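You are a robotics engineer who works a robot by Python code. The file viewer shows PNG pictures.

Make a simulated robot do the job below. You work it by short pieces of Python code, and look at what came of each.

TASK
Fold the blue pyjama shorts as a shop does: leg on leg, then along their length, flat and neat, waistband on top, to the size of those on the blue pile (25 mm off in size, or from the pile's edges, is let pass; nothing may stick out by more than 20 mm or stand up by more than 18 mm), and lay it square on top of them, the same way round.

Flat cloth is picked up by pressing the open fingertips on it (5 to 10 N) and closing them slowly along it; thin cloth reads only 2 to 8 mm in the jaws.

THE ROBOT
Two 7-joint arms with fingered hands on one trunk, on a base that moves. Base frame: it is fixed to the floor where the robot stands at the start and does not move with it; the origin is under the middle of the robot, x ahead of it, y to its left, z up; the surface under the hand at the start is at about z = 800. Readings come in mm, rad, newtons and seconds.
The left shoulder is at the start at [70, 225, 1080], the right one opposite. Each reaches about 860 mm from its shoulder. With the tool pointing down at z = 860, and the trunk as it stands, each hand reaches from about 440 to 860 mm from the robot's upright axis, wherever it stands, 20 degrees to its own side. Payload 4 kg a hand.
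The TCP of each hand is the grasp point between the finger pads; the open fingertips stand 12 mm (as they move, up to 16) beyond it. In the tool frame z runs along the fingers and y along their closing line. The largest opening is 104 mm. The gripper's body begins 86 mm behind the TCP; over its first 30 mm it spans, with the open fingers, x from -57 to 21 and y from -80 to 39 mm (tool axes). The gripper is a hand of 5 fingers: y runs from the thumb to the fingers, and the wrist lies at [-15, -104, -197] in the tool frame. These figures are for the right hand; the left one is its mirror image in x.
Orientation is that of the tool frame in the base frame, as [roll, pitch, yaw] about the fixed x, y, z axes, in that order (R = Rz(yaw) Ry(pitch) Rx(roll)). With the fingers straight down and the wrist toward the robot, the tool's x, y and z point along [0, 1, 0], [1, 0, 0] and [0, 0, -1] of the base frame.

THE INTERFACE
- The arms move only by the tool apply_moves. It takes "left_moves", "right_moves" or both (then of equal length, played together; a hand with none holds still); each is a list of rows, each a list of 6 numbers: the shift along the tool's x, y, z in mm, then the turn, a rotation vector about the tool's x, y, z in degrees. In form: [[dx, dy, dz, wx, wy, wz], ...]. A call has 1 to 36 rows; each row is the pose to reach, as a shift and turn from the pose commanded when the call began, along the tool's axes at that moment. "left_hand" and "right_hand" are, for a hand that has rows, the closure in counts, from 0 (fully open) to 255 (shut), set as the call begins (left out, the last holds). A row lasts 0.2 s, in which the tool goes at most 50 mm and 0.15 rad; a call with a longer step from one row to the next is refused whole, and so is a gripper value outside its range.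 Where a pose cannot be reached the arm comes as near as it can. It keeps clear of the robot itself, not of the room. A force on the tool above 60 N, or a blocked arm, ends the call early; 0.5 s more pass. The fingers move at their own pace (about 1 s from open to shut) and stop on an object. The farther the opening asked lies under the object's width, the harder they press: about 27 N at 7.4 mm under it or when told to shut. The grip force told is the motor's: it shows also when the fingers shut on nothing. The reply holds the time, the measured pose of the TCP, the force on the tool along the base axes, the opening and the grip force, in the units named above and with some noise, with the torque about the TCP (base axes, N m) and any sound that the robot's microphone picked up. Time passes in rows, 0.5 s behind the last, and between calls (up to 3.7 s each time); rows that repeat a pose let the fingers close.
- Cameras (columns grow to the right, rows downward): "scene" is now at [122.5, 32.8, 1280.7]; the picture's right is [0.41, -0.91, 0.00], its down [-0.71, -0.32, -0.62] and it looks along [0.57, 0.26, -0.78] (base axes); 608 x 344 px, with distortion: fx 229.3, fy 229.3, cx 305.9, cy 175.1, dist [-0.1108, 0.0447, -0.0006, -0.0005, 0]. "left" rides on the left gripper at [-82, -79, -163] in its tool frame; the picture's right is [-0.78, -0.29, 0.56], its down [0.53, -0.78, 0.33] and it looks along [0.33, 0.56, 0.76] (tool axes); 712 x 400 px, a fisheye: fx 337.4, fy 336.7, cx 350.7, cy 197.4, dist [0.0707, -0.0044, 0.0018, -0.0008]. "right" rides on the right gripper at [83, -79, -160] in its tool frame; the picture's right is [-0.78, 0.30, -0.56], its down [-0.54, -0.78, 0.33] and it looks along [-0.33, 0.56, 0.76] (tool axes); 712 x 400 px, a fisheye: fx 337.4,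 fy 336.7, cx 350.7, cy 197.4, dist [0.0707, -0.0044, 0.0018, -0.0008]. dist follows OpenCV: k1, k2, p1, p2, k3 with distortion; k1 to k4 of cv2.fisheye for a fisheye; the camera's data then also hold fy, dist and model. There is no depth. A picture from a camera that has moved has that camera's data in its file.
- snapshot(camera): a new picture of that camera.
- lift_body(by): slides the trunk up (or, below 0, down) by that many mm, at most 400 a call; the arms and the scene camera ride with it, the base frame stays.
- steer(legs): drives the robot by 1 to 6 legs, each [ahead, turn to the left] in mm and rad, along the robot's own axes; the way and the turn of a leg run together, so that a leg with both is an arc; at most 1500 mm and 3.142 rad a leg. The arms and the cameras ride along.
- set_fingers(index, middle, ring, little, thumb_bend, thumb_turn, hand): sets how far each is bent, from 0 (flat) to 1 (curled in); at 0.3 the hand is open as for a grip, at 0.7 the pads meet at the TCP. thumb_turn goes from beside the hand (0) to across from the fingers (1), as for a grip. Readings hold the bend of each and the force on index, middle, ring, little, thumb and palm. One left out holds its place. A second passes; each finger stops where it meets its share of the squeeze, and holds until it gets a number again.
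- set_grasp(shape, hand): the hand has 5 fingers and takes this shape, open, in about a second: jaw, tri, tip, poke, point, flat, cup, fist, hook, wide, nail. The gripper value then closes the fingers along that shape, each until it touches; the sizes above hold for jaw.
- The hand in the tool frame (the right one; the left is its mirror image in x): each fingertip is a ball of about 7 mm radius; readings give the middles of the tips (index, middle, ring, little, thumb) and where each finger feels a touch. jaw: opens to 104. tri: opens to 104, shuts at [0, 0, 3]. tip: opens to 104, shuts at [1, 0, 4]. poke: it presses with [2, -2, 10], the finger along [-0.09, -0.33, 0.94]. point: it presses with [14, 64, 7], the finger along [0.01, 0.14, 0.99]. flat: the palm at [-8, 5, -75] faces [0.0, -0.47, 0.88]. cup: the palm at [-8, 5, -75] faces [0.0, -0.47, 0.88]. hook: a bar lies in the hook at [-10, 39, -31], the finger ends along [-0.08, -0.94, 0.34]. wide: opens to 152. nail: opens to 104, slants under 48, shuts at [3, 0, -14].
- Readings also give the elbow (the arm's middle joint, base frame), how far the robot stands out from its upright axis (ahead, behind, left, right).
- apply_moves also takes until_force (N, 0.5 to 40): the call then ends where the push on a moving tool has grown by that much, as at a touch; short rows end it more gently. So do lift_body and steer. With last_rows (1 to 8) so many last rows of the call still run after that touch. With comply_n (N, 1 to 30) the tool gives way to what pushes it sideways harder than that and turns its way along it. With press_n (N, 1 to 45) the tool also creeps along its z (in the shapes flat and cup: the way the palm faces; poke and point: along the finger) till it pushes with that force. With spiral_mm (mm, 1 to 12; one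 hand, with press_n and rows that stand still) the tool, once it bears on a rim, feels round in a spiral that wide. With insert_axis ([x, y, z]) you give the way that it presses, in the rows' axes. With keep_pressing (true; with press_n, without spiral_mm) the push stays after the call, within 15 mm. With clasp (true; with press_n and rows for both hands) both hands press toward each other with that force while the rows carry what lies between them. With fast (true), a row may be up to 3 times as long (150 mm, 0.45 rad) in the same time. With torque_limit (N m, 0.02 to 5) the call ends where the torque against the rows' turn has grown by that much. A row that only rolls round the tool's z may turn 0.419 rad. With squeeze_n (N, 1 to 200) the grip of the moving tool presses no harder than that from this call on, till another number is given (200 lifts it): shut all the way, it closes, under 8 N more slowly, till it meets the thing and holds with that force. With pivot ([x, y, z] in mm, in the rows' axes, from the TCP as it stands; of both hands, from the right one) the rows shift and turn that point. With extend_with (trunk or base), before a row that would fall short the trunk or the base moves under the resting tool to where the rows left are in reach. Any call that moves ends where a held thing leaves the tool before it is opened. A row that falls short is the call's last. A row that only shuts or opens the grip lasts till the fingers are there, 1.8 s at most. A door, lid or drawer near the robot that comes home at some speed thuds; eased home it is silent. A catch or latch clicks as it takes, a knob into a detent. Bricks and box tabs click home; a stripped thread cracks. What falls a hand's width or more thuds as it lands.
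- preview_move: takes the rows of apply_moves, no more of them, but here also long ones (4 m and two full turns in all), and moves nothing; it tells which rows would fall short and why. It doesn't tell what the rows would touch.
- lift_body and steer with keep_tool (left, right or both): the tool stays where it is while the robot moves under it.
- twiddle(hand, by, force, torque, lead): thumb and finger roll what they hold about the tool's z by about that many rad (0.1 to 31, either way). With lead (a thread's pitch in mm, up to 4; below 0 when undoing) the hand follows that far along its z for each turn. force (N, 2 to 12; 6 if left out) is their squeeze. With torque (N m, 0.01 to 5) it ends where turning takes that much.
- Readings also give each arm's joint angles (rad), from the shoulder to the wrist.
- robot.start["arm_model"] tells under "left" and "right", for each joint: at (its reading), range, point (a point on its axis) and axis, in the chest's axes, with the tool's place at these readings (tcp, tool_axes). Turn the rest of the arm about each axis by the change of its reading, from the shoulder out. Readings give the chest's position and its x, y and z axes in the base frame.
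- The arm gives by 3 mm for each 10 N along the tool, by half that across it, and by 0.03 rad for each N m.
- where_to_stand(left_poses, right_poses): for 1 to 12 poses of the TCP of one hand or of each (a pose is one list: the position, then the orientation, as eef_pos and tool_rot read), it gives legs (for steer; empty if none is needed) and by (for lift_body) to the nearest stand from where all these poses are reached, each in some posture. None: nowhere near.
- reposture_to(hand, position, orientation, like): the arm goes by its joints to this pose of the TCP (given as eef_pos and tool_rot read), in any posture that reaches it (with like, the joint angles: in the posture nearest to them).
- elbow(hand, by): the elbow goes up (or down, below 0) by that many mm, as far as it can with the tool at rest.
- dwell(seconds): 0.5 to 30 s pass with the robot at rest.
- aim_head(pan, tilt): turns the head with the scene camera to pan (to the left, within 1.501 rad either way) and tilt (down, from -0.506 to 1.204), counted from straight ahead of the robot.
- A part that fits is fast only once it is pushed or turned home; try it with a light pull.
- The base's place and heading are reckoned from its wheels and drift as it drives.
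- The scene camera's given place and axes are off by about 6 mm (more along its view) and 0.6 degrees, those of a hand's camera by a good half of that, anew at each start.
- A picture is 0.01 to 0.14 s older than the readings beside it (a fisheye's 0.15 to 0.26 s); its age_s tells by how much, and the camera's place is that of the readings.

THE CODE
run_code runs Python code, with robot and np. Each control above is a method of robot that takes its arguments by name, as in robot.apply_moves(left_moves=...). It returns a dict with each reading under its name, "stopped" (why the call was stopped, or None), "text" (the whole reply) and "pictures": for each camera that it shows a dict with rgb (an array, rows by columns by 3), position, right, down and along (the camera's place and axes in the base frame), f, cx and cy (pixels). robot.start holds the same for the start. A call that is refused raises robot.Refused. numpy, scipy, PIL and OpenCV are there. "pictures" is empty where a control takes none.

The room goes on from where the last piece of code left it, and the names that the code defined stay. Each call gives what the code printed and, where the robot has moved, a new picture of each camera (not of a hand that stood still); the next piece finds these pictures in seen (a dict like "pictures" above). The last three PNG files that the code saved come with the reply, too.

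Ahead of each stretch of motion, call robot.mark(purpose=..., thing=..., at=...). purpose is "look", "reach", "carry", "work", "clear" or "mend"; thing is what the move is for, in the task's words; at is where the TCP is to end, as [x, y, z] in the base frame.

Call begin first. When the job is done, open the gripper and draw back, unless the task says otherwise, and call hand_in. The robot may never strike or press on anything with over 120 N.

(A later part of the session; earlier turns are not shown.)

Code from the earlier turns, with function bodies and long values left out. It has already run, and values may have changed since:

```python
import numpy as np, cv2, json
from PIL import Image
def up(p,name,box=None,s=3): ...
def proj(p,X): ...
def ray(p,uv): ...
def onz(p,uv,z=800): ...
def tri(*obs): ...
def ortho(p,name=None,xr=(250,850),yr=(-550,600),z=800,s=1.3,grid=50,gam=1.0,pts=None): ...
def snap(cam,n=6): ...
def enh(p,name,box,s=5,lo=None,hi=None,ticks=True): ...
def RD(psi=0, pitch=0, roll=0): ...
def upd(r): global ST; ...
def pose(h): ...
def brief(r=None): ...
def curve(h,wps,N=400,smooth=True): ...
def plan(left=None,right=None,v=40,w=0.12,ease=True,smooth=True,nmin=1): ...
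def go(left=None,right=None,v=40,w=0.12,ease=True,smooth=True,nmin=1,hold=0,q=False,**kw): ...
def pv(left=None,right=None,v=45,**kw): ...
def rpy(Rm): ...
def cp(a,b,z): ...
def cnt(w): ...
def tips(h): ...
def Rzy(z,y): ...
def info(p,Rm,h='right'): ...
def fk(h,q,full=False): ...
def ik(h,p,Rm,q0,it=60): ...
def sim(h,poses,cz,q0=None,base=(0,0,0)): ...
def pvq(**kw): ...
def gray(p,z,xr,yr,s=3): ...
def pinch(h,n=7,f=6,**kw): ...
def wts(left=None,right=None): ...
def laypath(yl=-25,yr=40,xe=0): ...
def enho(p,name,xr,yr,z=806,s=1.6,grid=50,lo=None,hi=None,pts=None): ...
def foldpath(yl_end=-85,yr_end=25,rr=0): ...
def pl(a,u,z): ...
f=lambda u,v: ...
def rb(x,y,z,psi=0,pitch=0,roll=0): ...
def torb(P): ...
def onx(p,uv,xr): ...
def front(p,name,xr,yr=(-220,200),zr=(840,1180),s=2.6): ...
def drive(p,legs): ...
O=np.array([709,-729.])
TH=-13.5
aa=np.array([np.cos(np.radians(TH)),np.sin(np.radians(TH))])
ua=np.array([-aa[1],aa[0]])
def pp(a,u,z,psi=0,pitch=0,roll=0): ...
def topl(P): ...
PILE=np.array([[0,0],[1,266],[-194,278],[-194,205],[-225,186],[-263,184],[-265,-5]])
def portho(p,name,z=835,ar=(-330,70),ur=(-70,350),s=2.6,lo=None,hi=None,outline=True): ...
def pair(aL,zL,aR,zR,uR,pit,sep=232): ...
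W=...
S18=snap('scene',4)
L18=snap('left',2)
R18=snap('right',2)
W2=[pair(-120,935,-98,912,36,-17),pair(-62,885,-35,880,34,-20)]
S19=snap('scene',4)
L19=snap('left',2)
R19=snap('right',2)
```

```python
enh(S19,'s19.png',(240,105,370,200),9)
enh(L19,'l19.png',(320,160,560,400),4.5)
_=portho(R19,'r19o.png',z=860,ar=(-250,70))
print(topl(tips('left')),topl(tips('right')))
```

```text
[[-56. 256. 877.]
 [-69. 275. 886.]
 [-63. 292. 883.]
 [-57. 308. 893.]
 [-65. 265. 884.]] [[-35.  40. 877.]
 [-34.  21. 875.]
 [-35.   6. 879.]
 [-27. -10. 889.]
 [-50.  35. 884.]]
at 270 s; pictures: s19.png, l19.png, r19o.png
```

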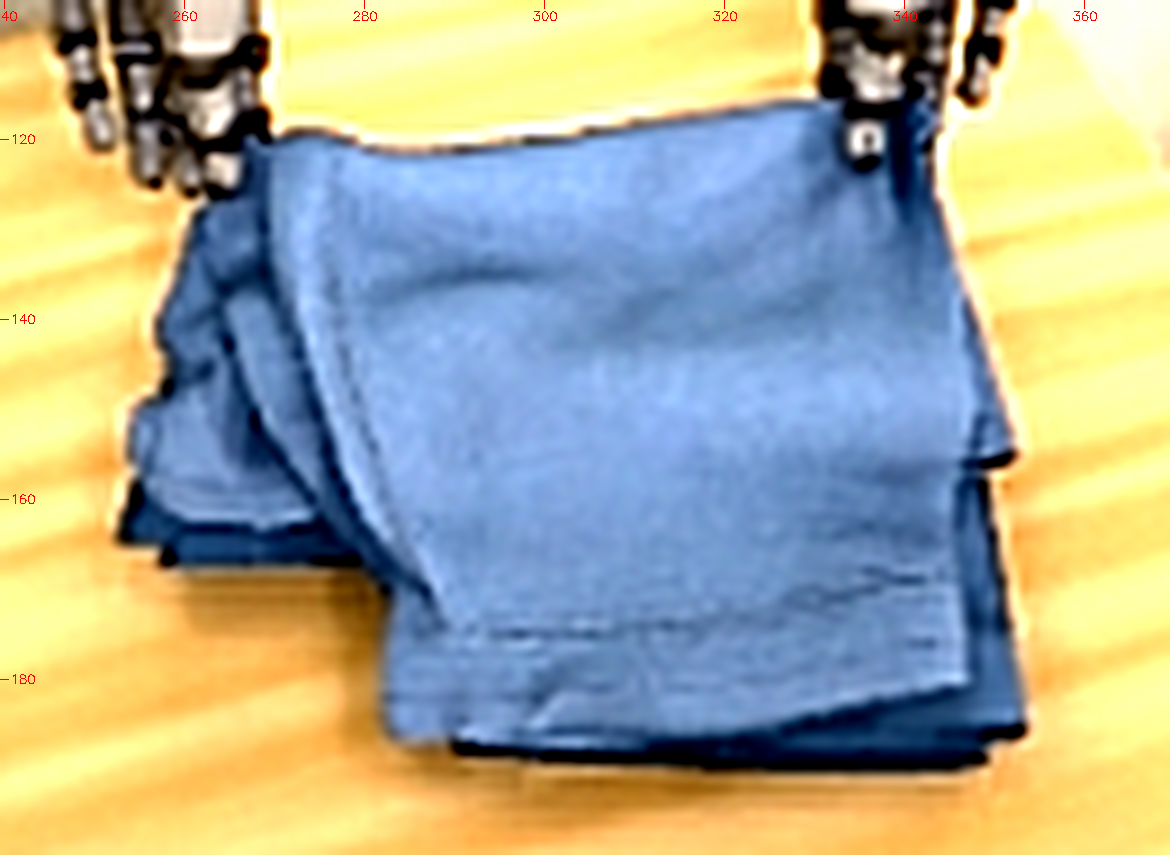

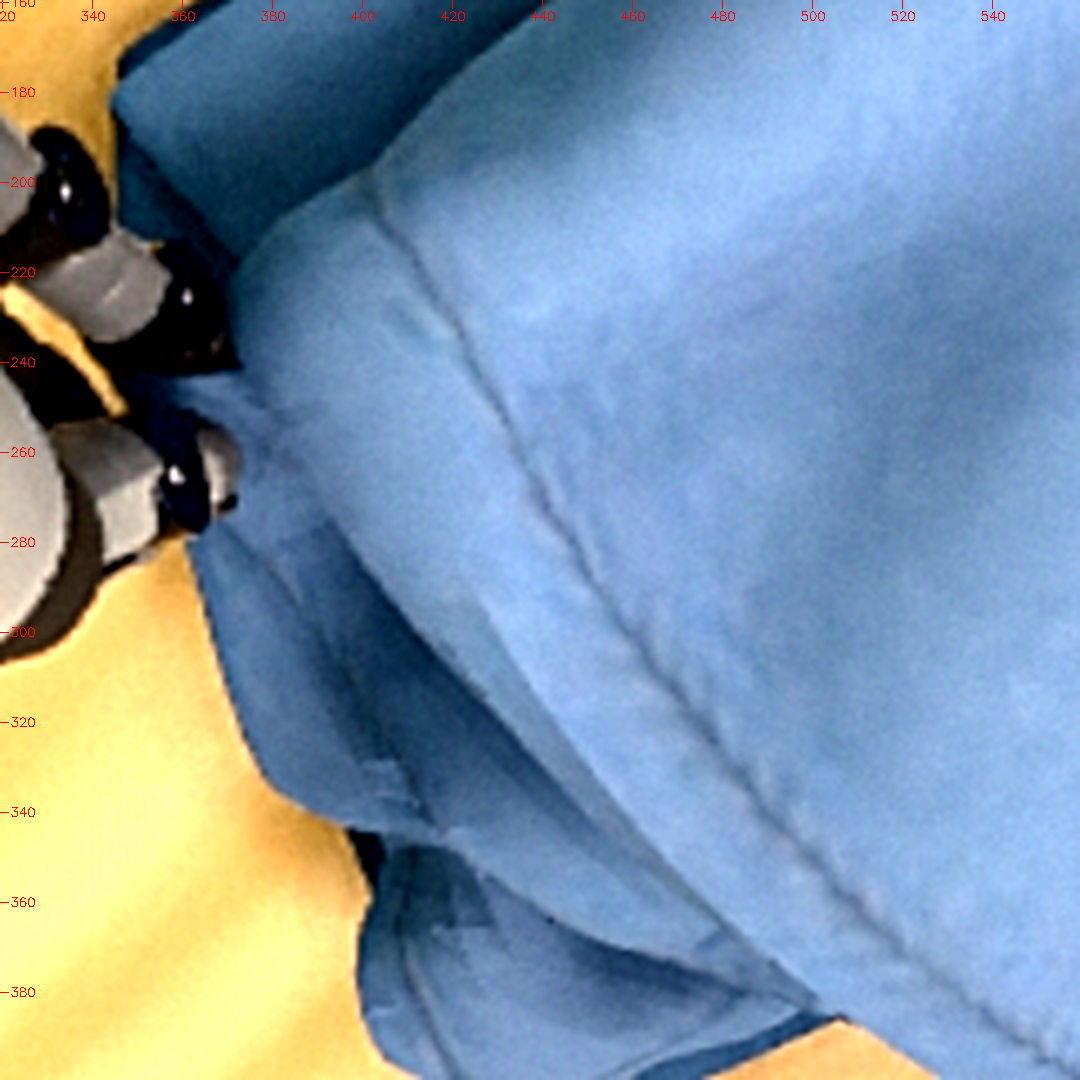

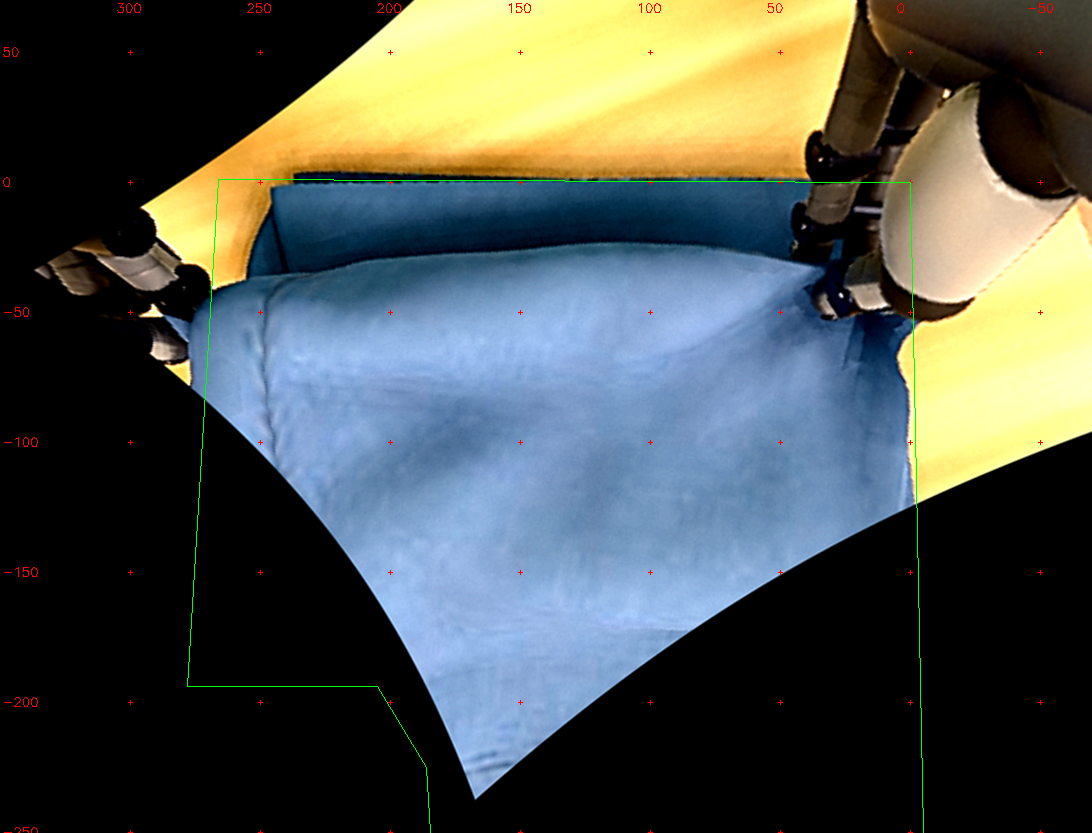

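```python
robot.mark(purpose="work",thing="blue pyjama shorts",at=pl(-66,262,928))
Lw=[pp(-64,264,905,0,0,-3),pp(-66,262,928,0,32,-3)]
Rw=[pp(-30,34,878,5,-20,5),pp(-24,36,874,5,-20,5)]
pvq(left=Lw,right=Rw,v=10)
r=go(left=Lw,right=Rw,v=10)
S20=snap('scene',4); L20=snap('left',2); R20=snap('right',2)
enh(S20,'s20.png',(240,100,370,200),9)
enh(L20,'l20.png',(300,130,600,400),4)
up(R20,'r20.png',(0,0,712,400),2)
```

```text
9 ['every row is in reach']
t 272.2 stopped None
left [705.6, -458.8, 927.9] [2.582, 0.047, 1.311] F [-2.1, -1.6, -0.4] w 0.0 g 27.2 ff [0.0, 0.0, 0.0, 0.1, 0.0, 0.0] elb [426.0, -96.0, 1071.0]
right [694.6, -688.7, 874.1] [-2.793, -0.08, 1.39] F [-1.9, 0.6, -1.4] w 0.0 g 26.6 ff [0.0, 0.0, 0.0, 0.0, 0.0, 0.0] elb [353.0, -758.0, 1133.0]
["left joints allow a turn about the tool's z of: [5.934, -2.793]", "right joints allow a turn about the tool's z of: [0.524, -0.175]"]
at 272 s; pictures: scene, right, left, s20.png, l20.png, r20.png
```

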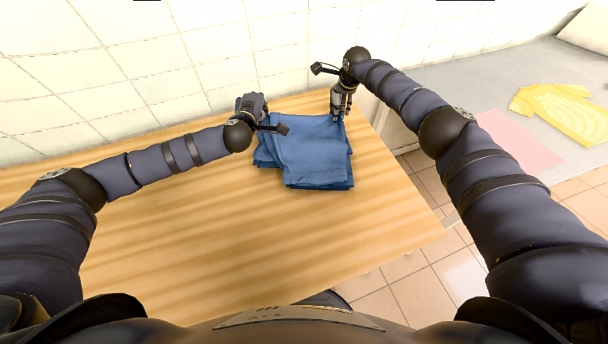

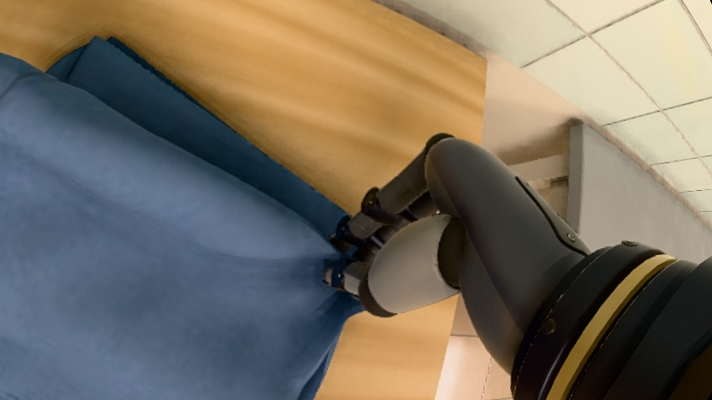

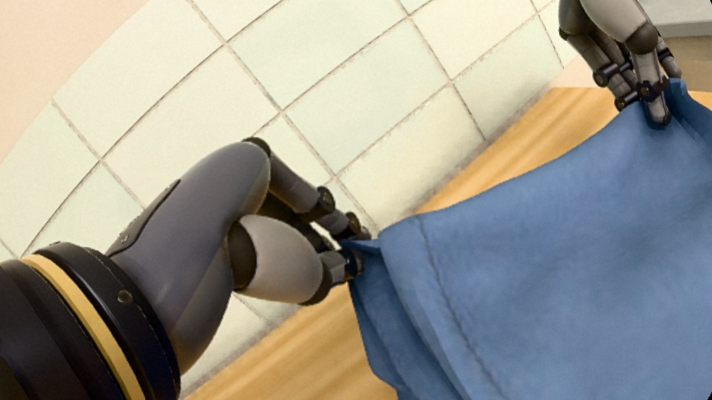

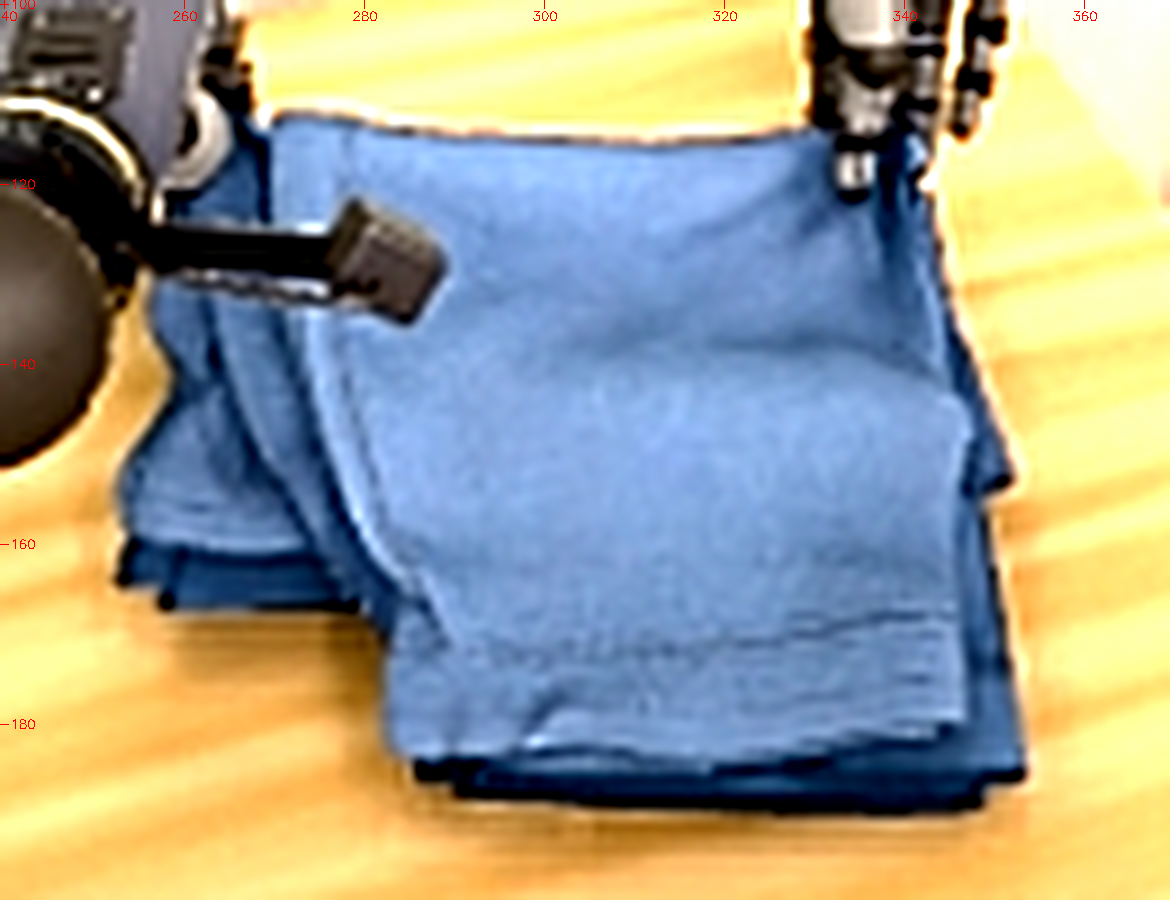

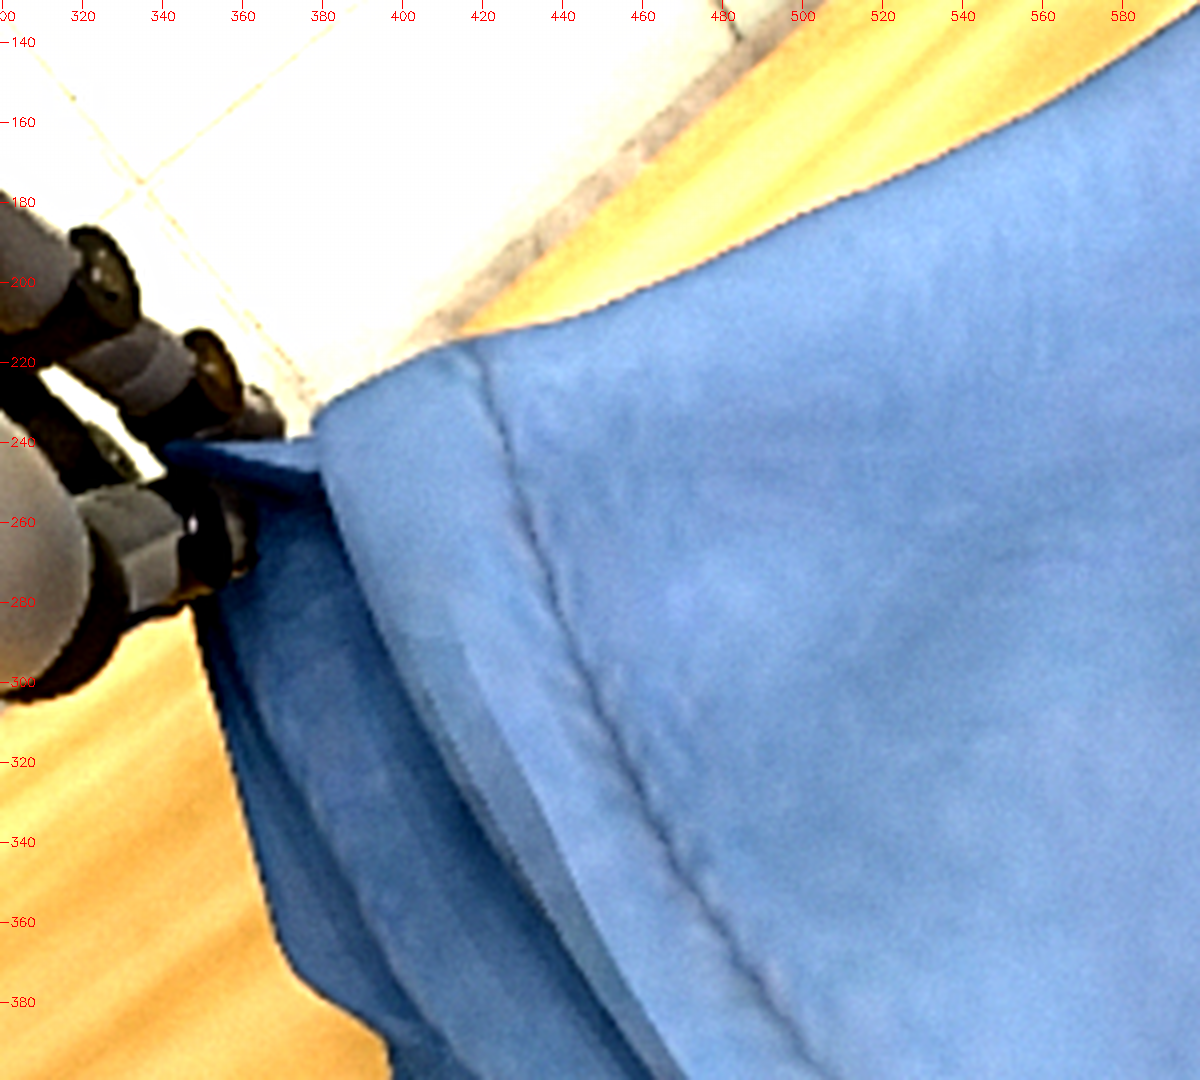

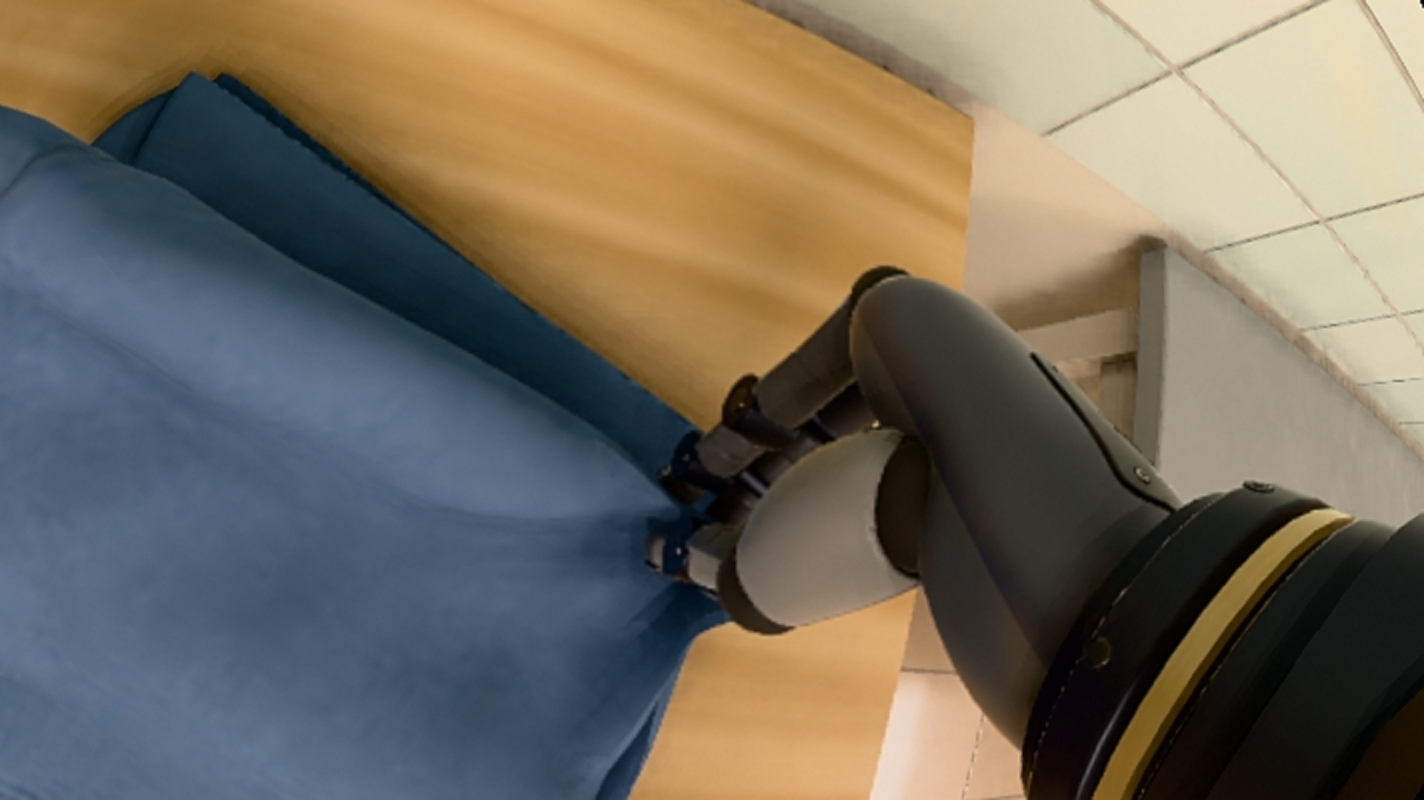

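```python
for a,b in (((371,371),(256.7,138)),((371,371),(256.3,133)),((396,389),(258.5,143))):
    P,e=tri((L20,a),(S20,b)); print(topl(P),e)
for uv in ((356,320),(371,371),(396,389)):
    print(uv,[topl(np.ravel(onz(L20,uv,z))).tolist() for z in (900,880,860,845)])
for uv in ((256.3,133),(256.7,138),(258.5,143),(253,153),(254,159),(274,161)):
    print(uv,[topl(np.ravel(onz(S20,uv,z))).tolist() for z in (900,880,860,840)])
P,e=tri((L19,(381,335)),(S19,(257,143))); print('19 nose',topl(P),e)
P,e=tri((L19,(399,378)),(S19,(254,152))); print('19 hem side',topl(P),e)
P,e=tri((L19,(403,198)),(R19,(72,70))); print('19 seam apex',topl(P),e)
print(topl(L20['position']),topl(S20['position']))
_=portho(S20,'s20o.png',z=840,ar=(-350,70))
```

```text
[-91. 295. 850.] [3.9, 3.9]
[-92. 291. 864.] [4.0, 4.0]
[-89. 294. 820.] [1.9, 1.9]
(356, 320) [[-85.0, 274.0, 900.0], [-64.0, 289.0, 880.0], [-42.0, 304.0, 860.0], [-25.0, 315.0, 845.0]]
(371, 371) [[-125.0, 265.0, 900.0], [-109.0, 278.0, 880.0], [-94.0, 291.0, 860.0], [-82.0, 301.0, 845.0]]
(396, 389) [[-140.0, 251.0, 900.0], [-127.0, 262.0, 880.0], [-113.0, 273.0, 860.0], [-104.0, 282.0, 845.0]]
(256.3, 133) [[-120.0, 283.0, 900.0], [-102.0, 289.0, 880.0], [-83.0, 294.0, 860.0], [-64.0, 300.0, 840.0]]
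(256.7, 138) [[-141.0, 279.0, 900.0], [-123.0, 285.0, 880.0], [-105.0, 290.0, 860.0], [-87.0, 296.0, 840.0]]
(258.5, 143) [[-160.0, 272.0, 900.0], [-143.0, 277.0, 880.0], [-126.0, 282.0, 860.0], [-109.0, 288.0, 840.0]]
(253, 153) [[-197.0, 284.0, 900.0], [-181.0, 290.0, 880.0], [-166.0, 295.0, 860.0], [-150.0, 301.0, 840.0]]
(254, 159) [[-219.0, 279.0, 900.0], [-204.0, 284.0, 880.0], [-189.0, 290.0, 860.0], [-174.0, 295.0, 840.0]]
(274, 161) [[-226.0, 222.0, 900.0], [-212.0, 225.0, 880.0], [-197.0, 229.0, 860.0], [-182.0, 232.0, 840.0]]
19 nose [-113.  290.  846.] [1.4, 1.4]
19 hem side [-148.  296.  843.] [2.2, 2.2]
19 seam apex [-44. 220. 891.] [2.2, 2.2]
[-222.  183. 1024.] [-602.  138. 1412.]
at 272 s; pictures: s20o.png
```

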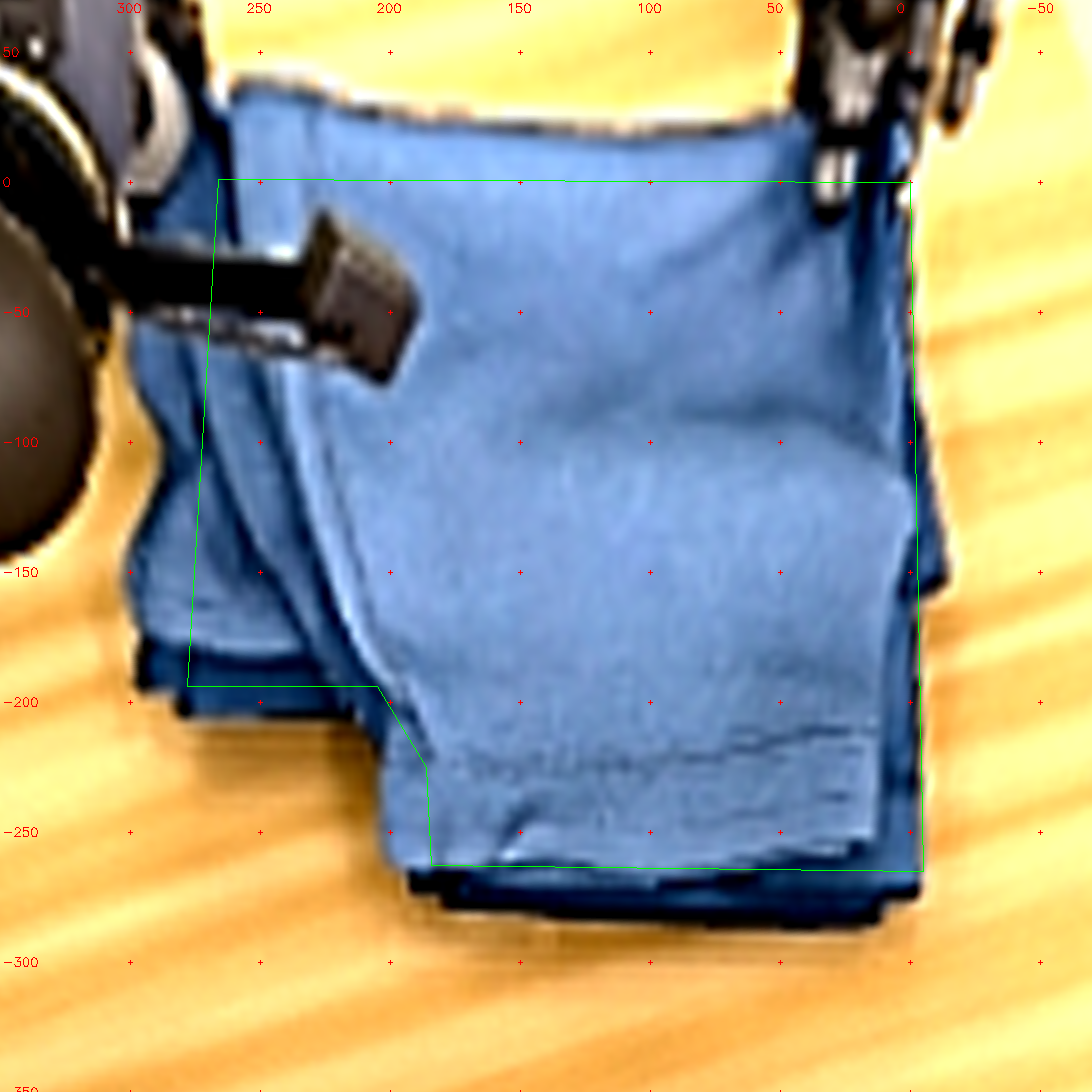

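```python
Lw=[pp(-76,262,952,0,30,-3),pp(-90,262,974,0,28,-3)]
Rw=[pp(-36,36,905,5,-12,5),pp(-52,36,935,5,-8,5)]
r=go(left=Lw,right=Rw,v=10)
S21=snap('scene',4); L21=snap('left',2); R21=snap('right',2)
enh(S21,'s21.png',(240,100,370,200),9)
up(L21,'l21.png',(0,0,712,400),2)
up(R21,'r21.png',(0,0,712,400),2)
```

```text
t 274.3 stopped None
left [682.7, -453.7, 973.7] [2.649, 0.046, 1.309] F [-1.2, -0.9, -1.6] w 0.0 g 27.1 ff [0.0, 0.0, 0.0, 0.0, 0.0, 0.1] elb [433.0, -84.0, 1097.0]
right [667.0, -682.2, 935.5] [-2.993, -0.086, 1.406] F [0.4, 0.8, -2.9] w 0.0 g 26.7 ff [0.0, 0.0, 0.0, 0.0, 0.0, 0.1] elb [311.0, -844.0, 1136.0]
["left joints allow a turn about the tool's z of: [1.047, -1.92]", "right joints allow a turn about the tool's z of: [1.396, -0.349]"]
at 274 s; pictures: scene, right, left, s21.png, l21.png, r21.png
```

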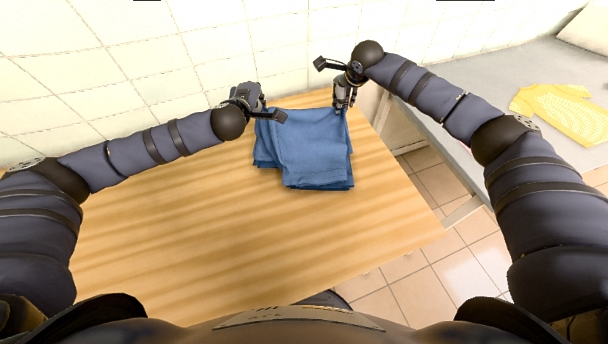

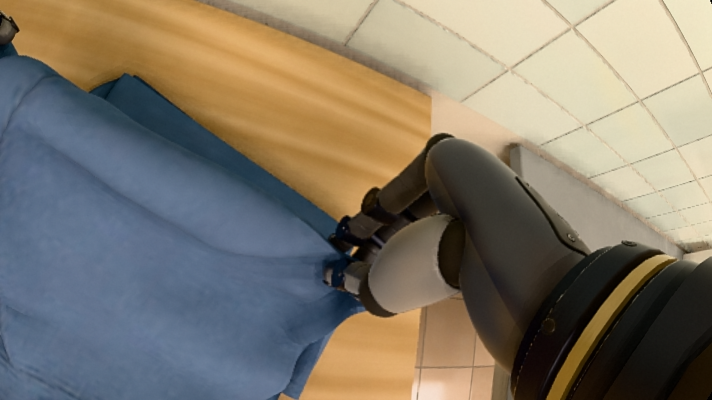

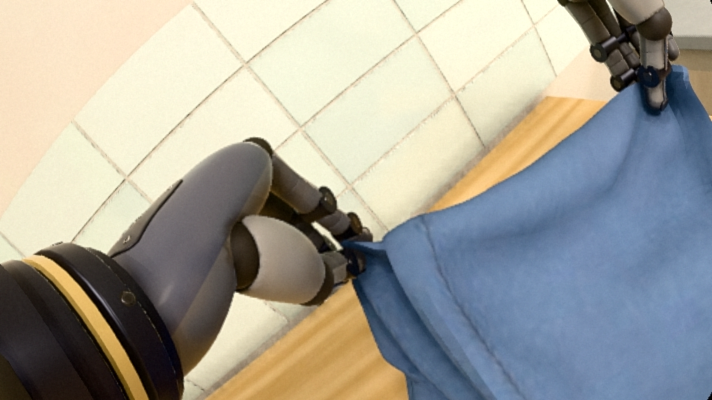

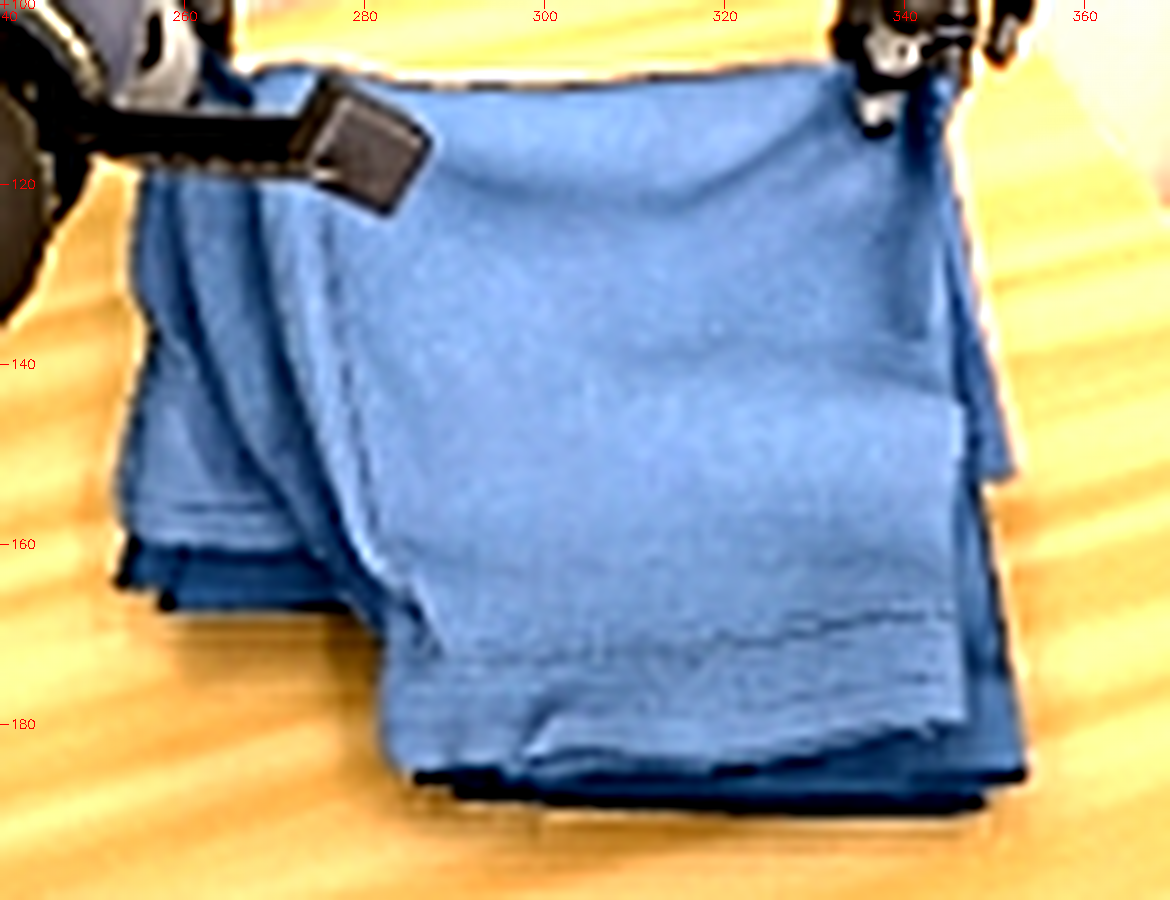

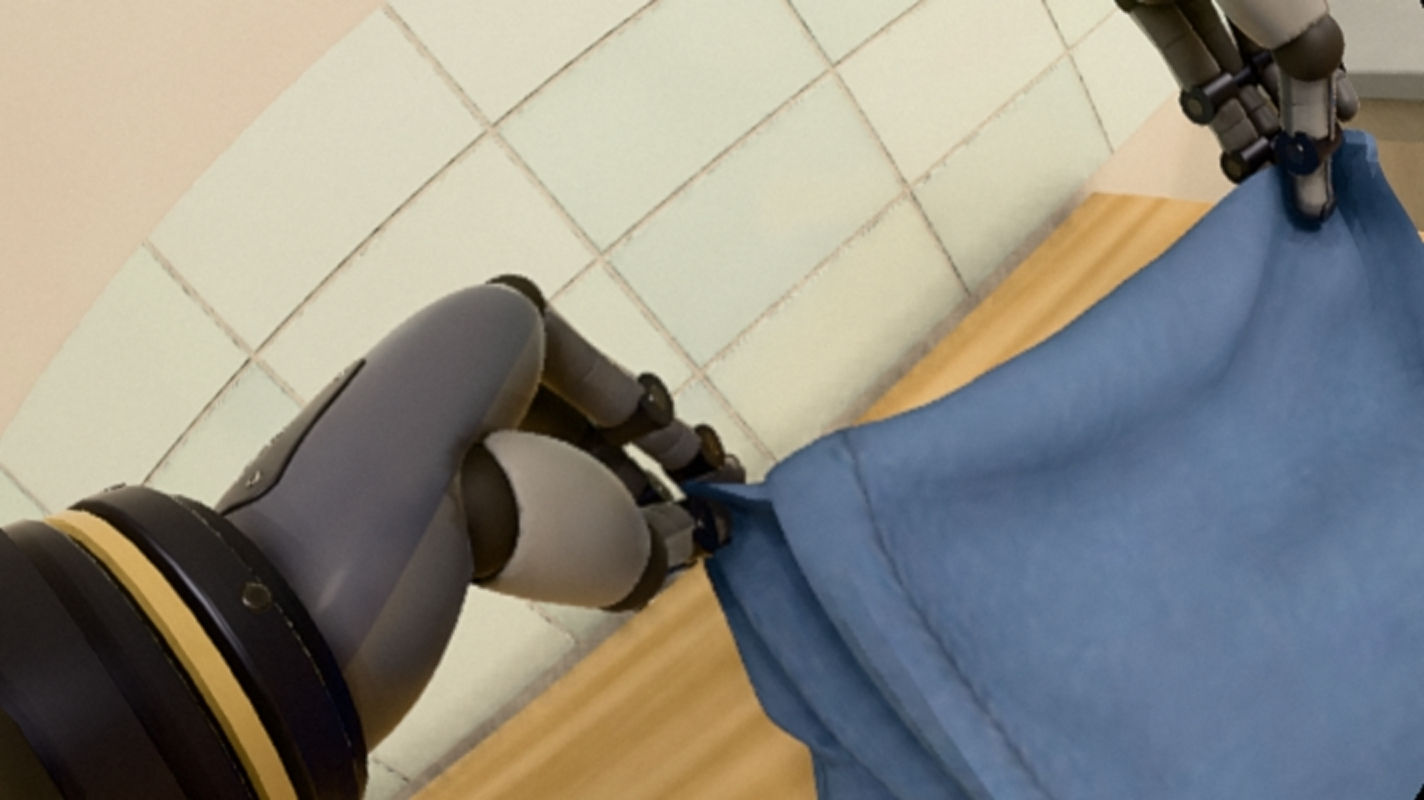

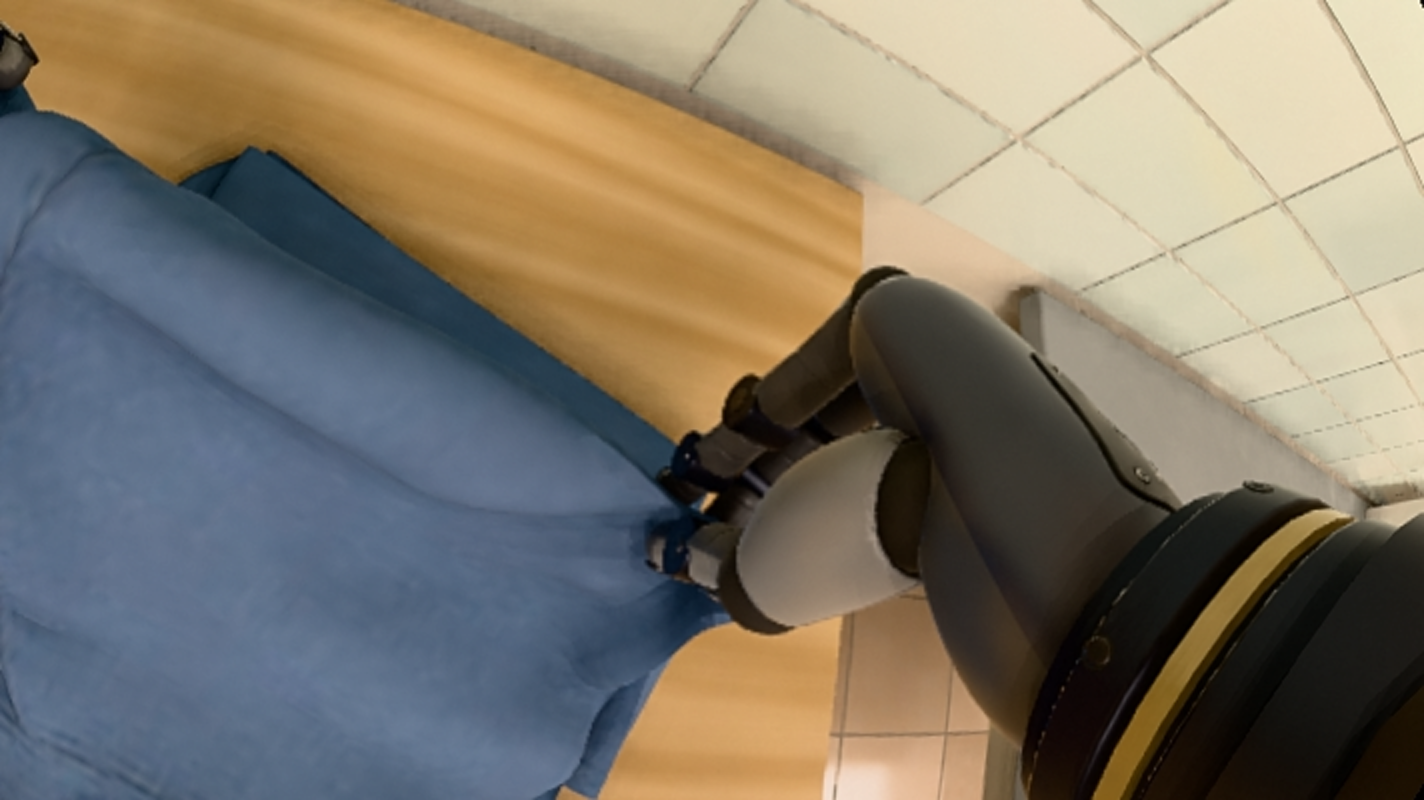

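```python
enh(L21,'l21.png',(330,230,480,400),6)
for a,b in (((383,357),(254.3,131)),((404,373),(256.3,137))):
    P,e=tri((L21,a),(S21,b)); print(topl(P),e)
for uv in ((354,285),(383,357),(404,373),(408,399)):
    print(uv,[topl(np.ravel(onz(L21,uv,z))).tolist() for z in (960,920,900,880,860,845)])
for uv in ((255,120),(254.3,131),(256.3,137),(254,147),(253,155)):
    print(uv,[topl(np.ravel(onz(S21,uv,z))).tolist() for z in (920,900,880,860,840)])
```

```text
[-98. 294. 886.] [0.1, 0.1]
[-103.  291.  863.] [0.7, 0.7]
(354, 285) [[-95.0, 267.0, 960.0], [-48.0, 295.0, 920.0], [-24.0, 308.0, 900.0], [-0.0, 322.0, 880.0], [24.0, 336.0, 860.0], [42.0, 347.0, 845.0]]
(383, 357) [[-152.0, 252.0, 960.0], [-123.0, 275.0, 920.0], [-108.0, 286.0, 900.0], [-94.0, 298.0, 880.0], [-79.0, 309.0, 860.0], [-68.0, 318.0, 845.0]]
(404, 373) [[-164.0, 243.0, 960.0], [-139.0, 262.0, 920.0], [-126.0, 272.0, 900.0], [-114.0, 282.0, 880.0], [-102.0, 292.0, 860.0], [-92.0, 299.0, 845.0]]
(408, 399) [[-176.0, 243.0, 960.0], [-155.0, 262.0, 920.0], [-145.0, 272.0, 900.0], [-135.0, 282.0, 880.0], [-124.0, 292.0, 860.0], [-117.0, 299.0, 845.0]]
(255, 120) [[-84.0, 288.0, 920.0], [-63.0, 294.0, 900.0], [-42.0, 300.0, 880.0], [-21.0, 306.0, 860.0], [-0.0, 312.0, 840.0]]
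(254.3, 131) [[-130.0, 284.0, 920.0], [-111.0, 290.0, 900.0], [-92.0, 296.0, 880.0], [-73.0, 302.0, 860.0], [-54.0, 308.0, 840.0]]
(256.3, 137) [[-154.0, 276.0, 920.0], [-136.0, 281.0, 900.0], [-118.0, 287.0, 880.0], [-99.0, 292.0, 860.0], [-81.0, 298.0, 840.0]]
(254, 147) [[-191.0, 278.0, 920.0], [-174.0, 284.0, 900.0], [-158.0, 289.0, 880.0], [-141.0, 295.0, 860.0], [-125.0, 301.0, 840.0]]
(253, 155) [[-219.0, 278.0, 920.0], [-204.0, 283.0, 900.0], [-188.0, 289.0, 880.0], [-173.0, 295.0, 860.0], [-157.0, 300.0, 840.0]]
at 274 s; pictures: l21.png
```

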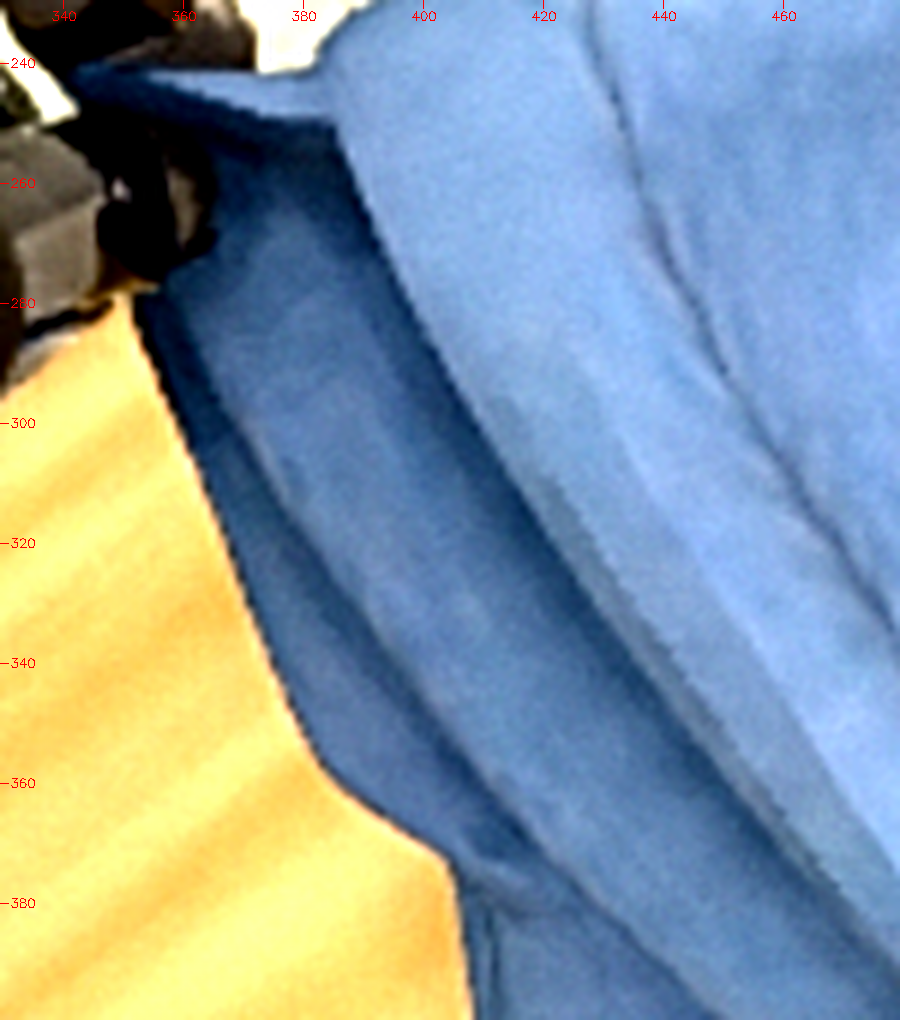

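```python
robot.mark(purpose="work",thing="blue pyjama shorts",at=pl(-30,150,880))
Lw=[pp(-66,264,953,0,28,-3),pp(-50,264,922,0,24,-3),pp(-41,264,890,0,18,-3)]
Rw=[pp(-36,36,914,5,-10,5),pp(-25,35,894,5,-14,5),pp(-19,34,874,5,-18,5)]
r=go(left=Lw,right=Rw,v=16)
S22=snap('scene',4); L22=snap('left',2); R22=snap('right',2)
enh(S22,'s22.png',(240,100,370,200),9)
enh(L22,'l22.png',(300,130,600,400),4)
up(R22,'r22.png',(0,0,712,400),2)
```

```text
t 276.3 stopped None
left [730.9, -462.0, 890.1] [2.825, 0.046, 1.317] F [-1.9, 2.0, 0.7] w 0.0 g 27.2 ff [0.0, 0.0, 0.0, 0.0, 0.0, 0.0] elb [445.0, -124.0, 1086.0]
right [698.9, -691.0, 874.3] [-2.831, -0.086, 1.402] F [-0.2, 1.4, -0.6] w 0.0 g 27.0 ff [0.0, 0.0, 0.1, 0.0, 0.0, 0.0] elb [350.0, -766.0, 1130.0]
["left joints allow a turn about the tool's z of: [0.698, -2.269]", "right joints allow a turn about the tool's z of: [0.524, -0.175]"]
at 276 s; pictures: scene, right, left, s22.png, l22.png, r22.png
```

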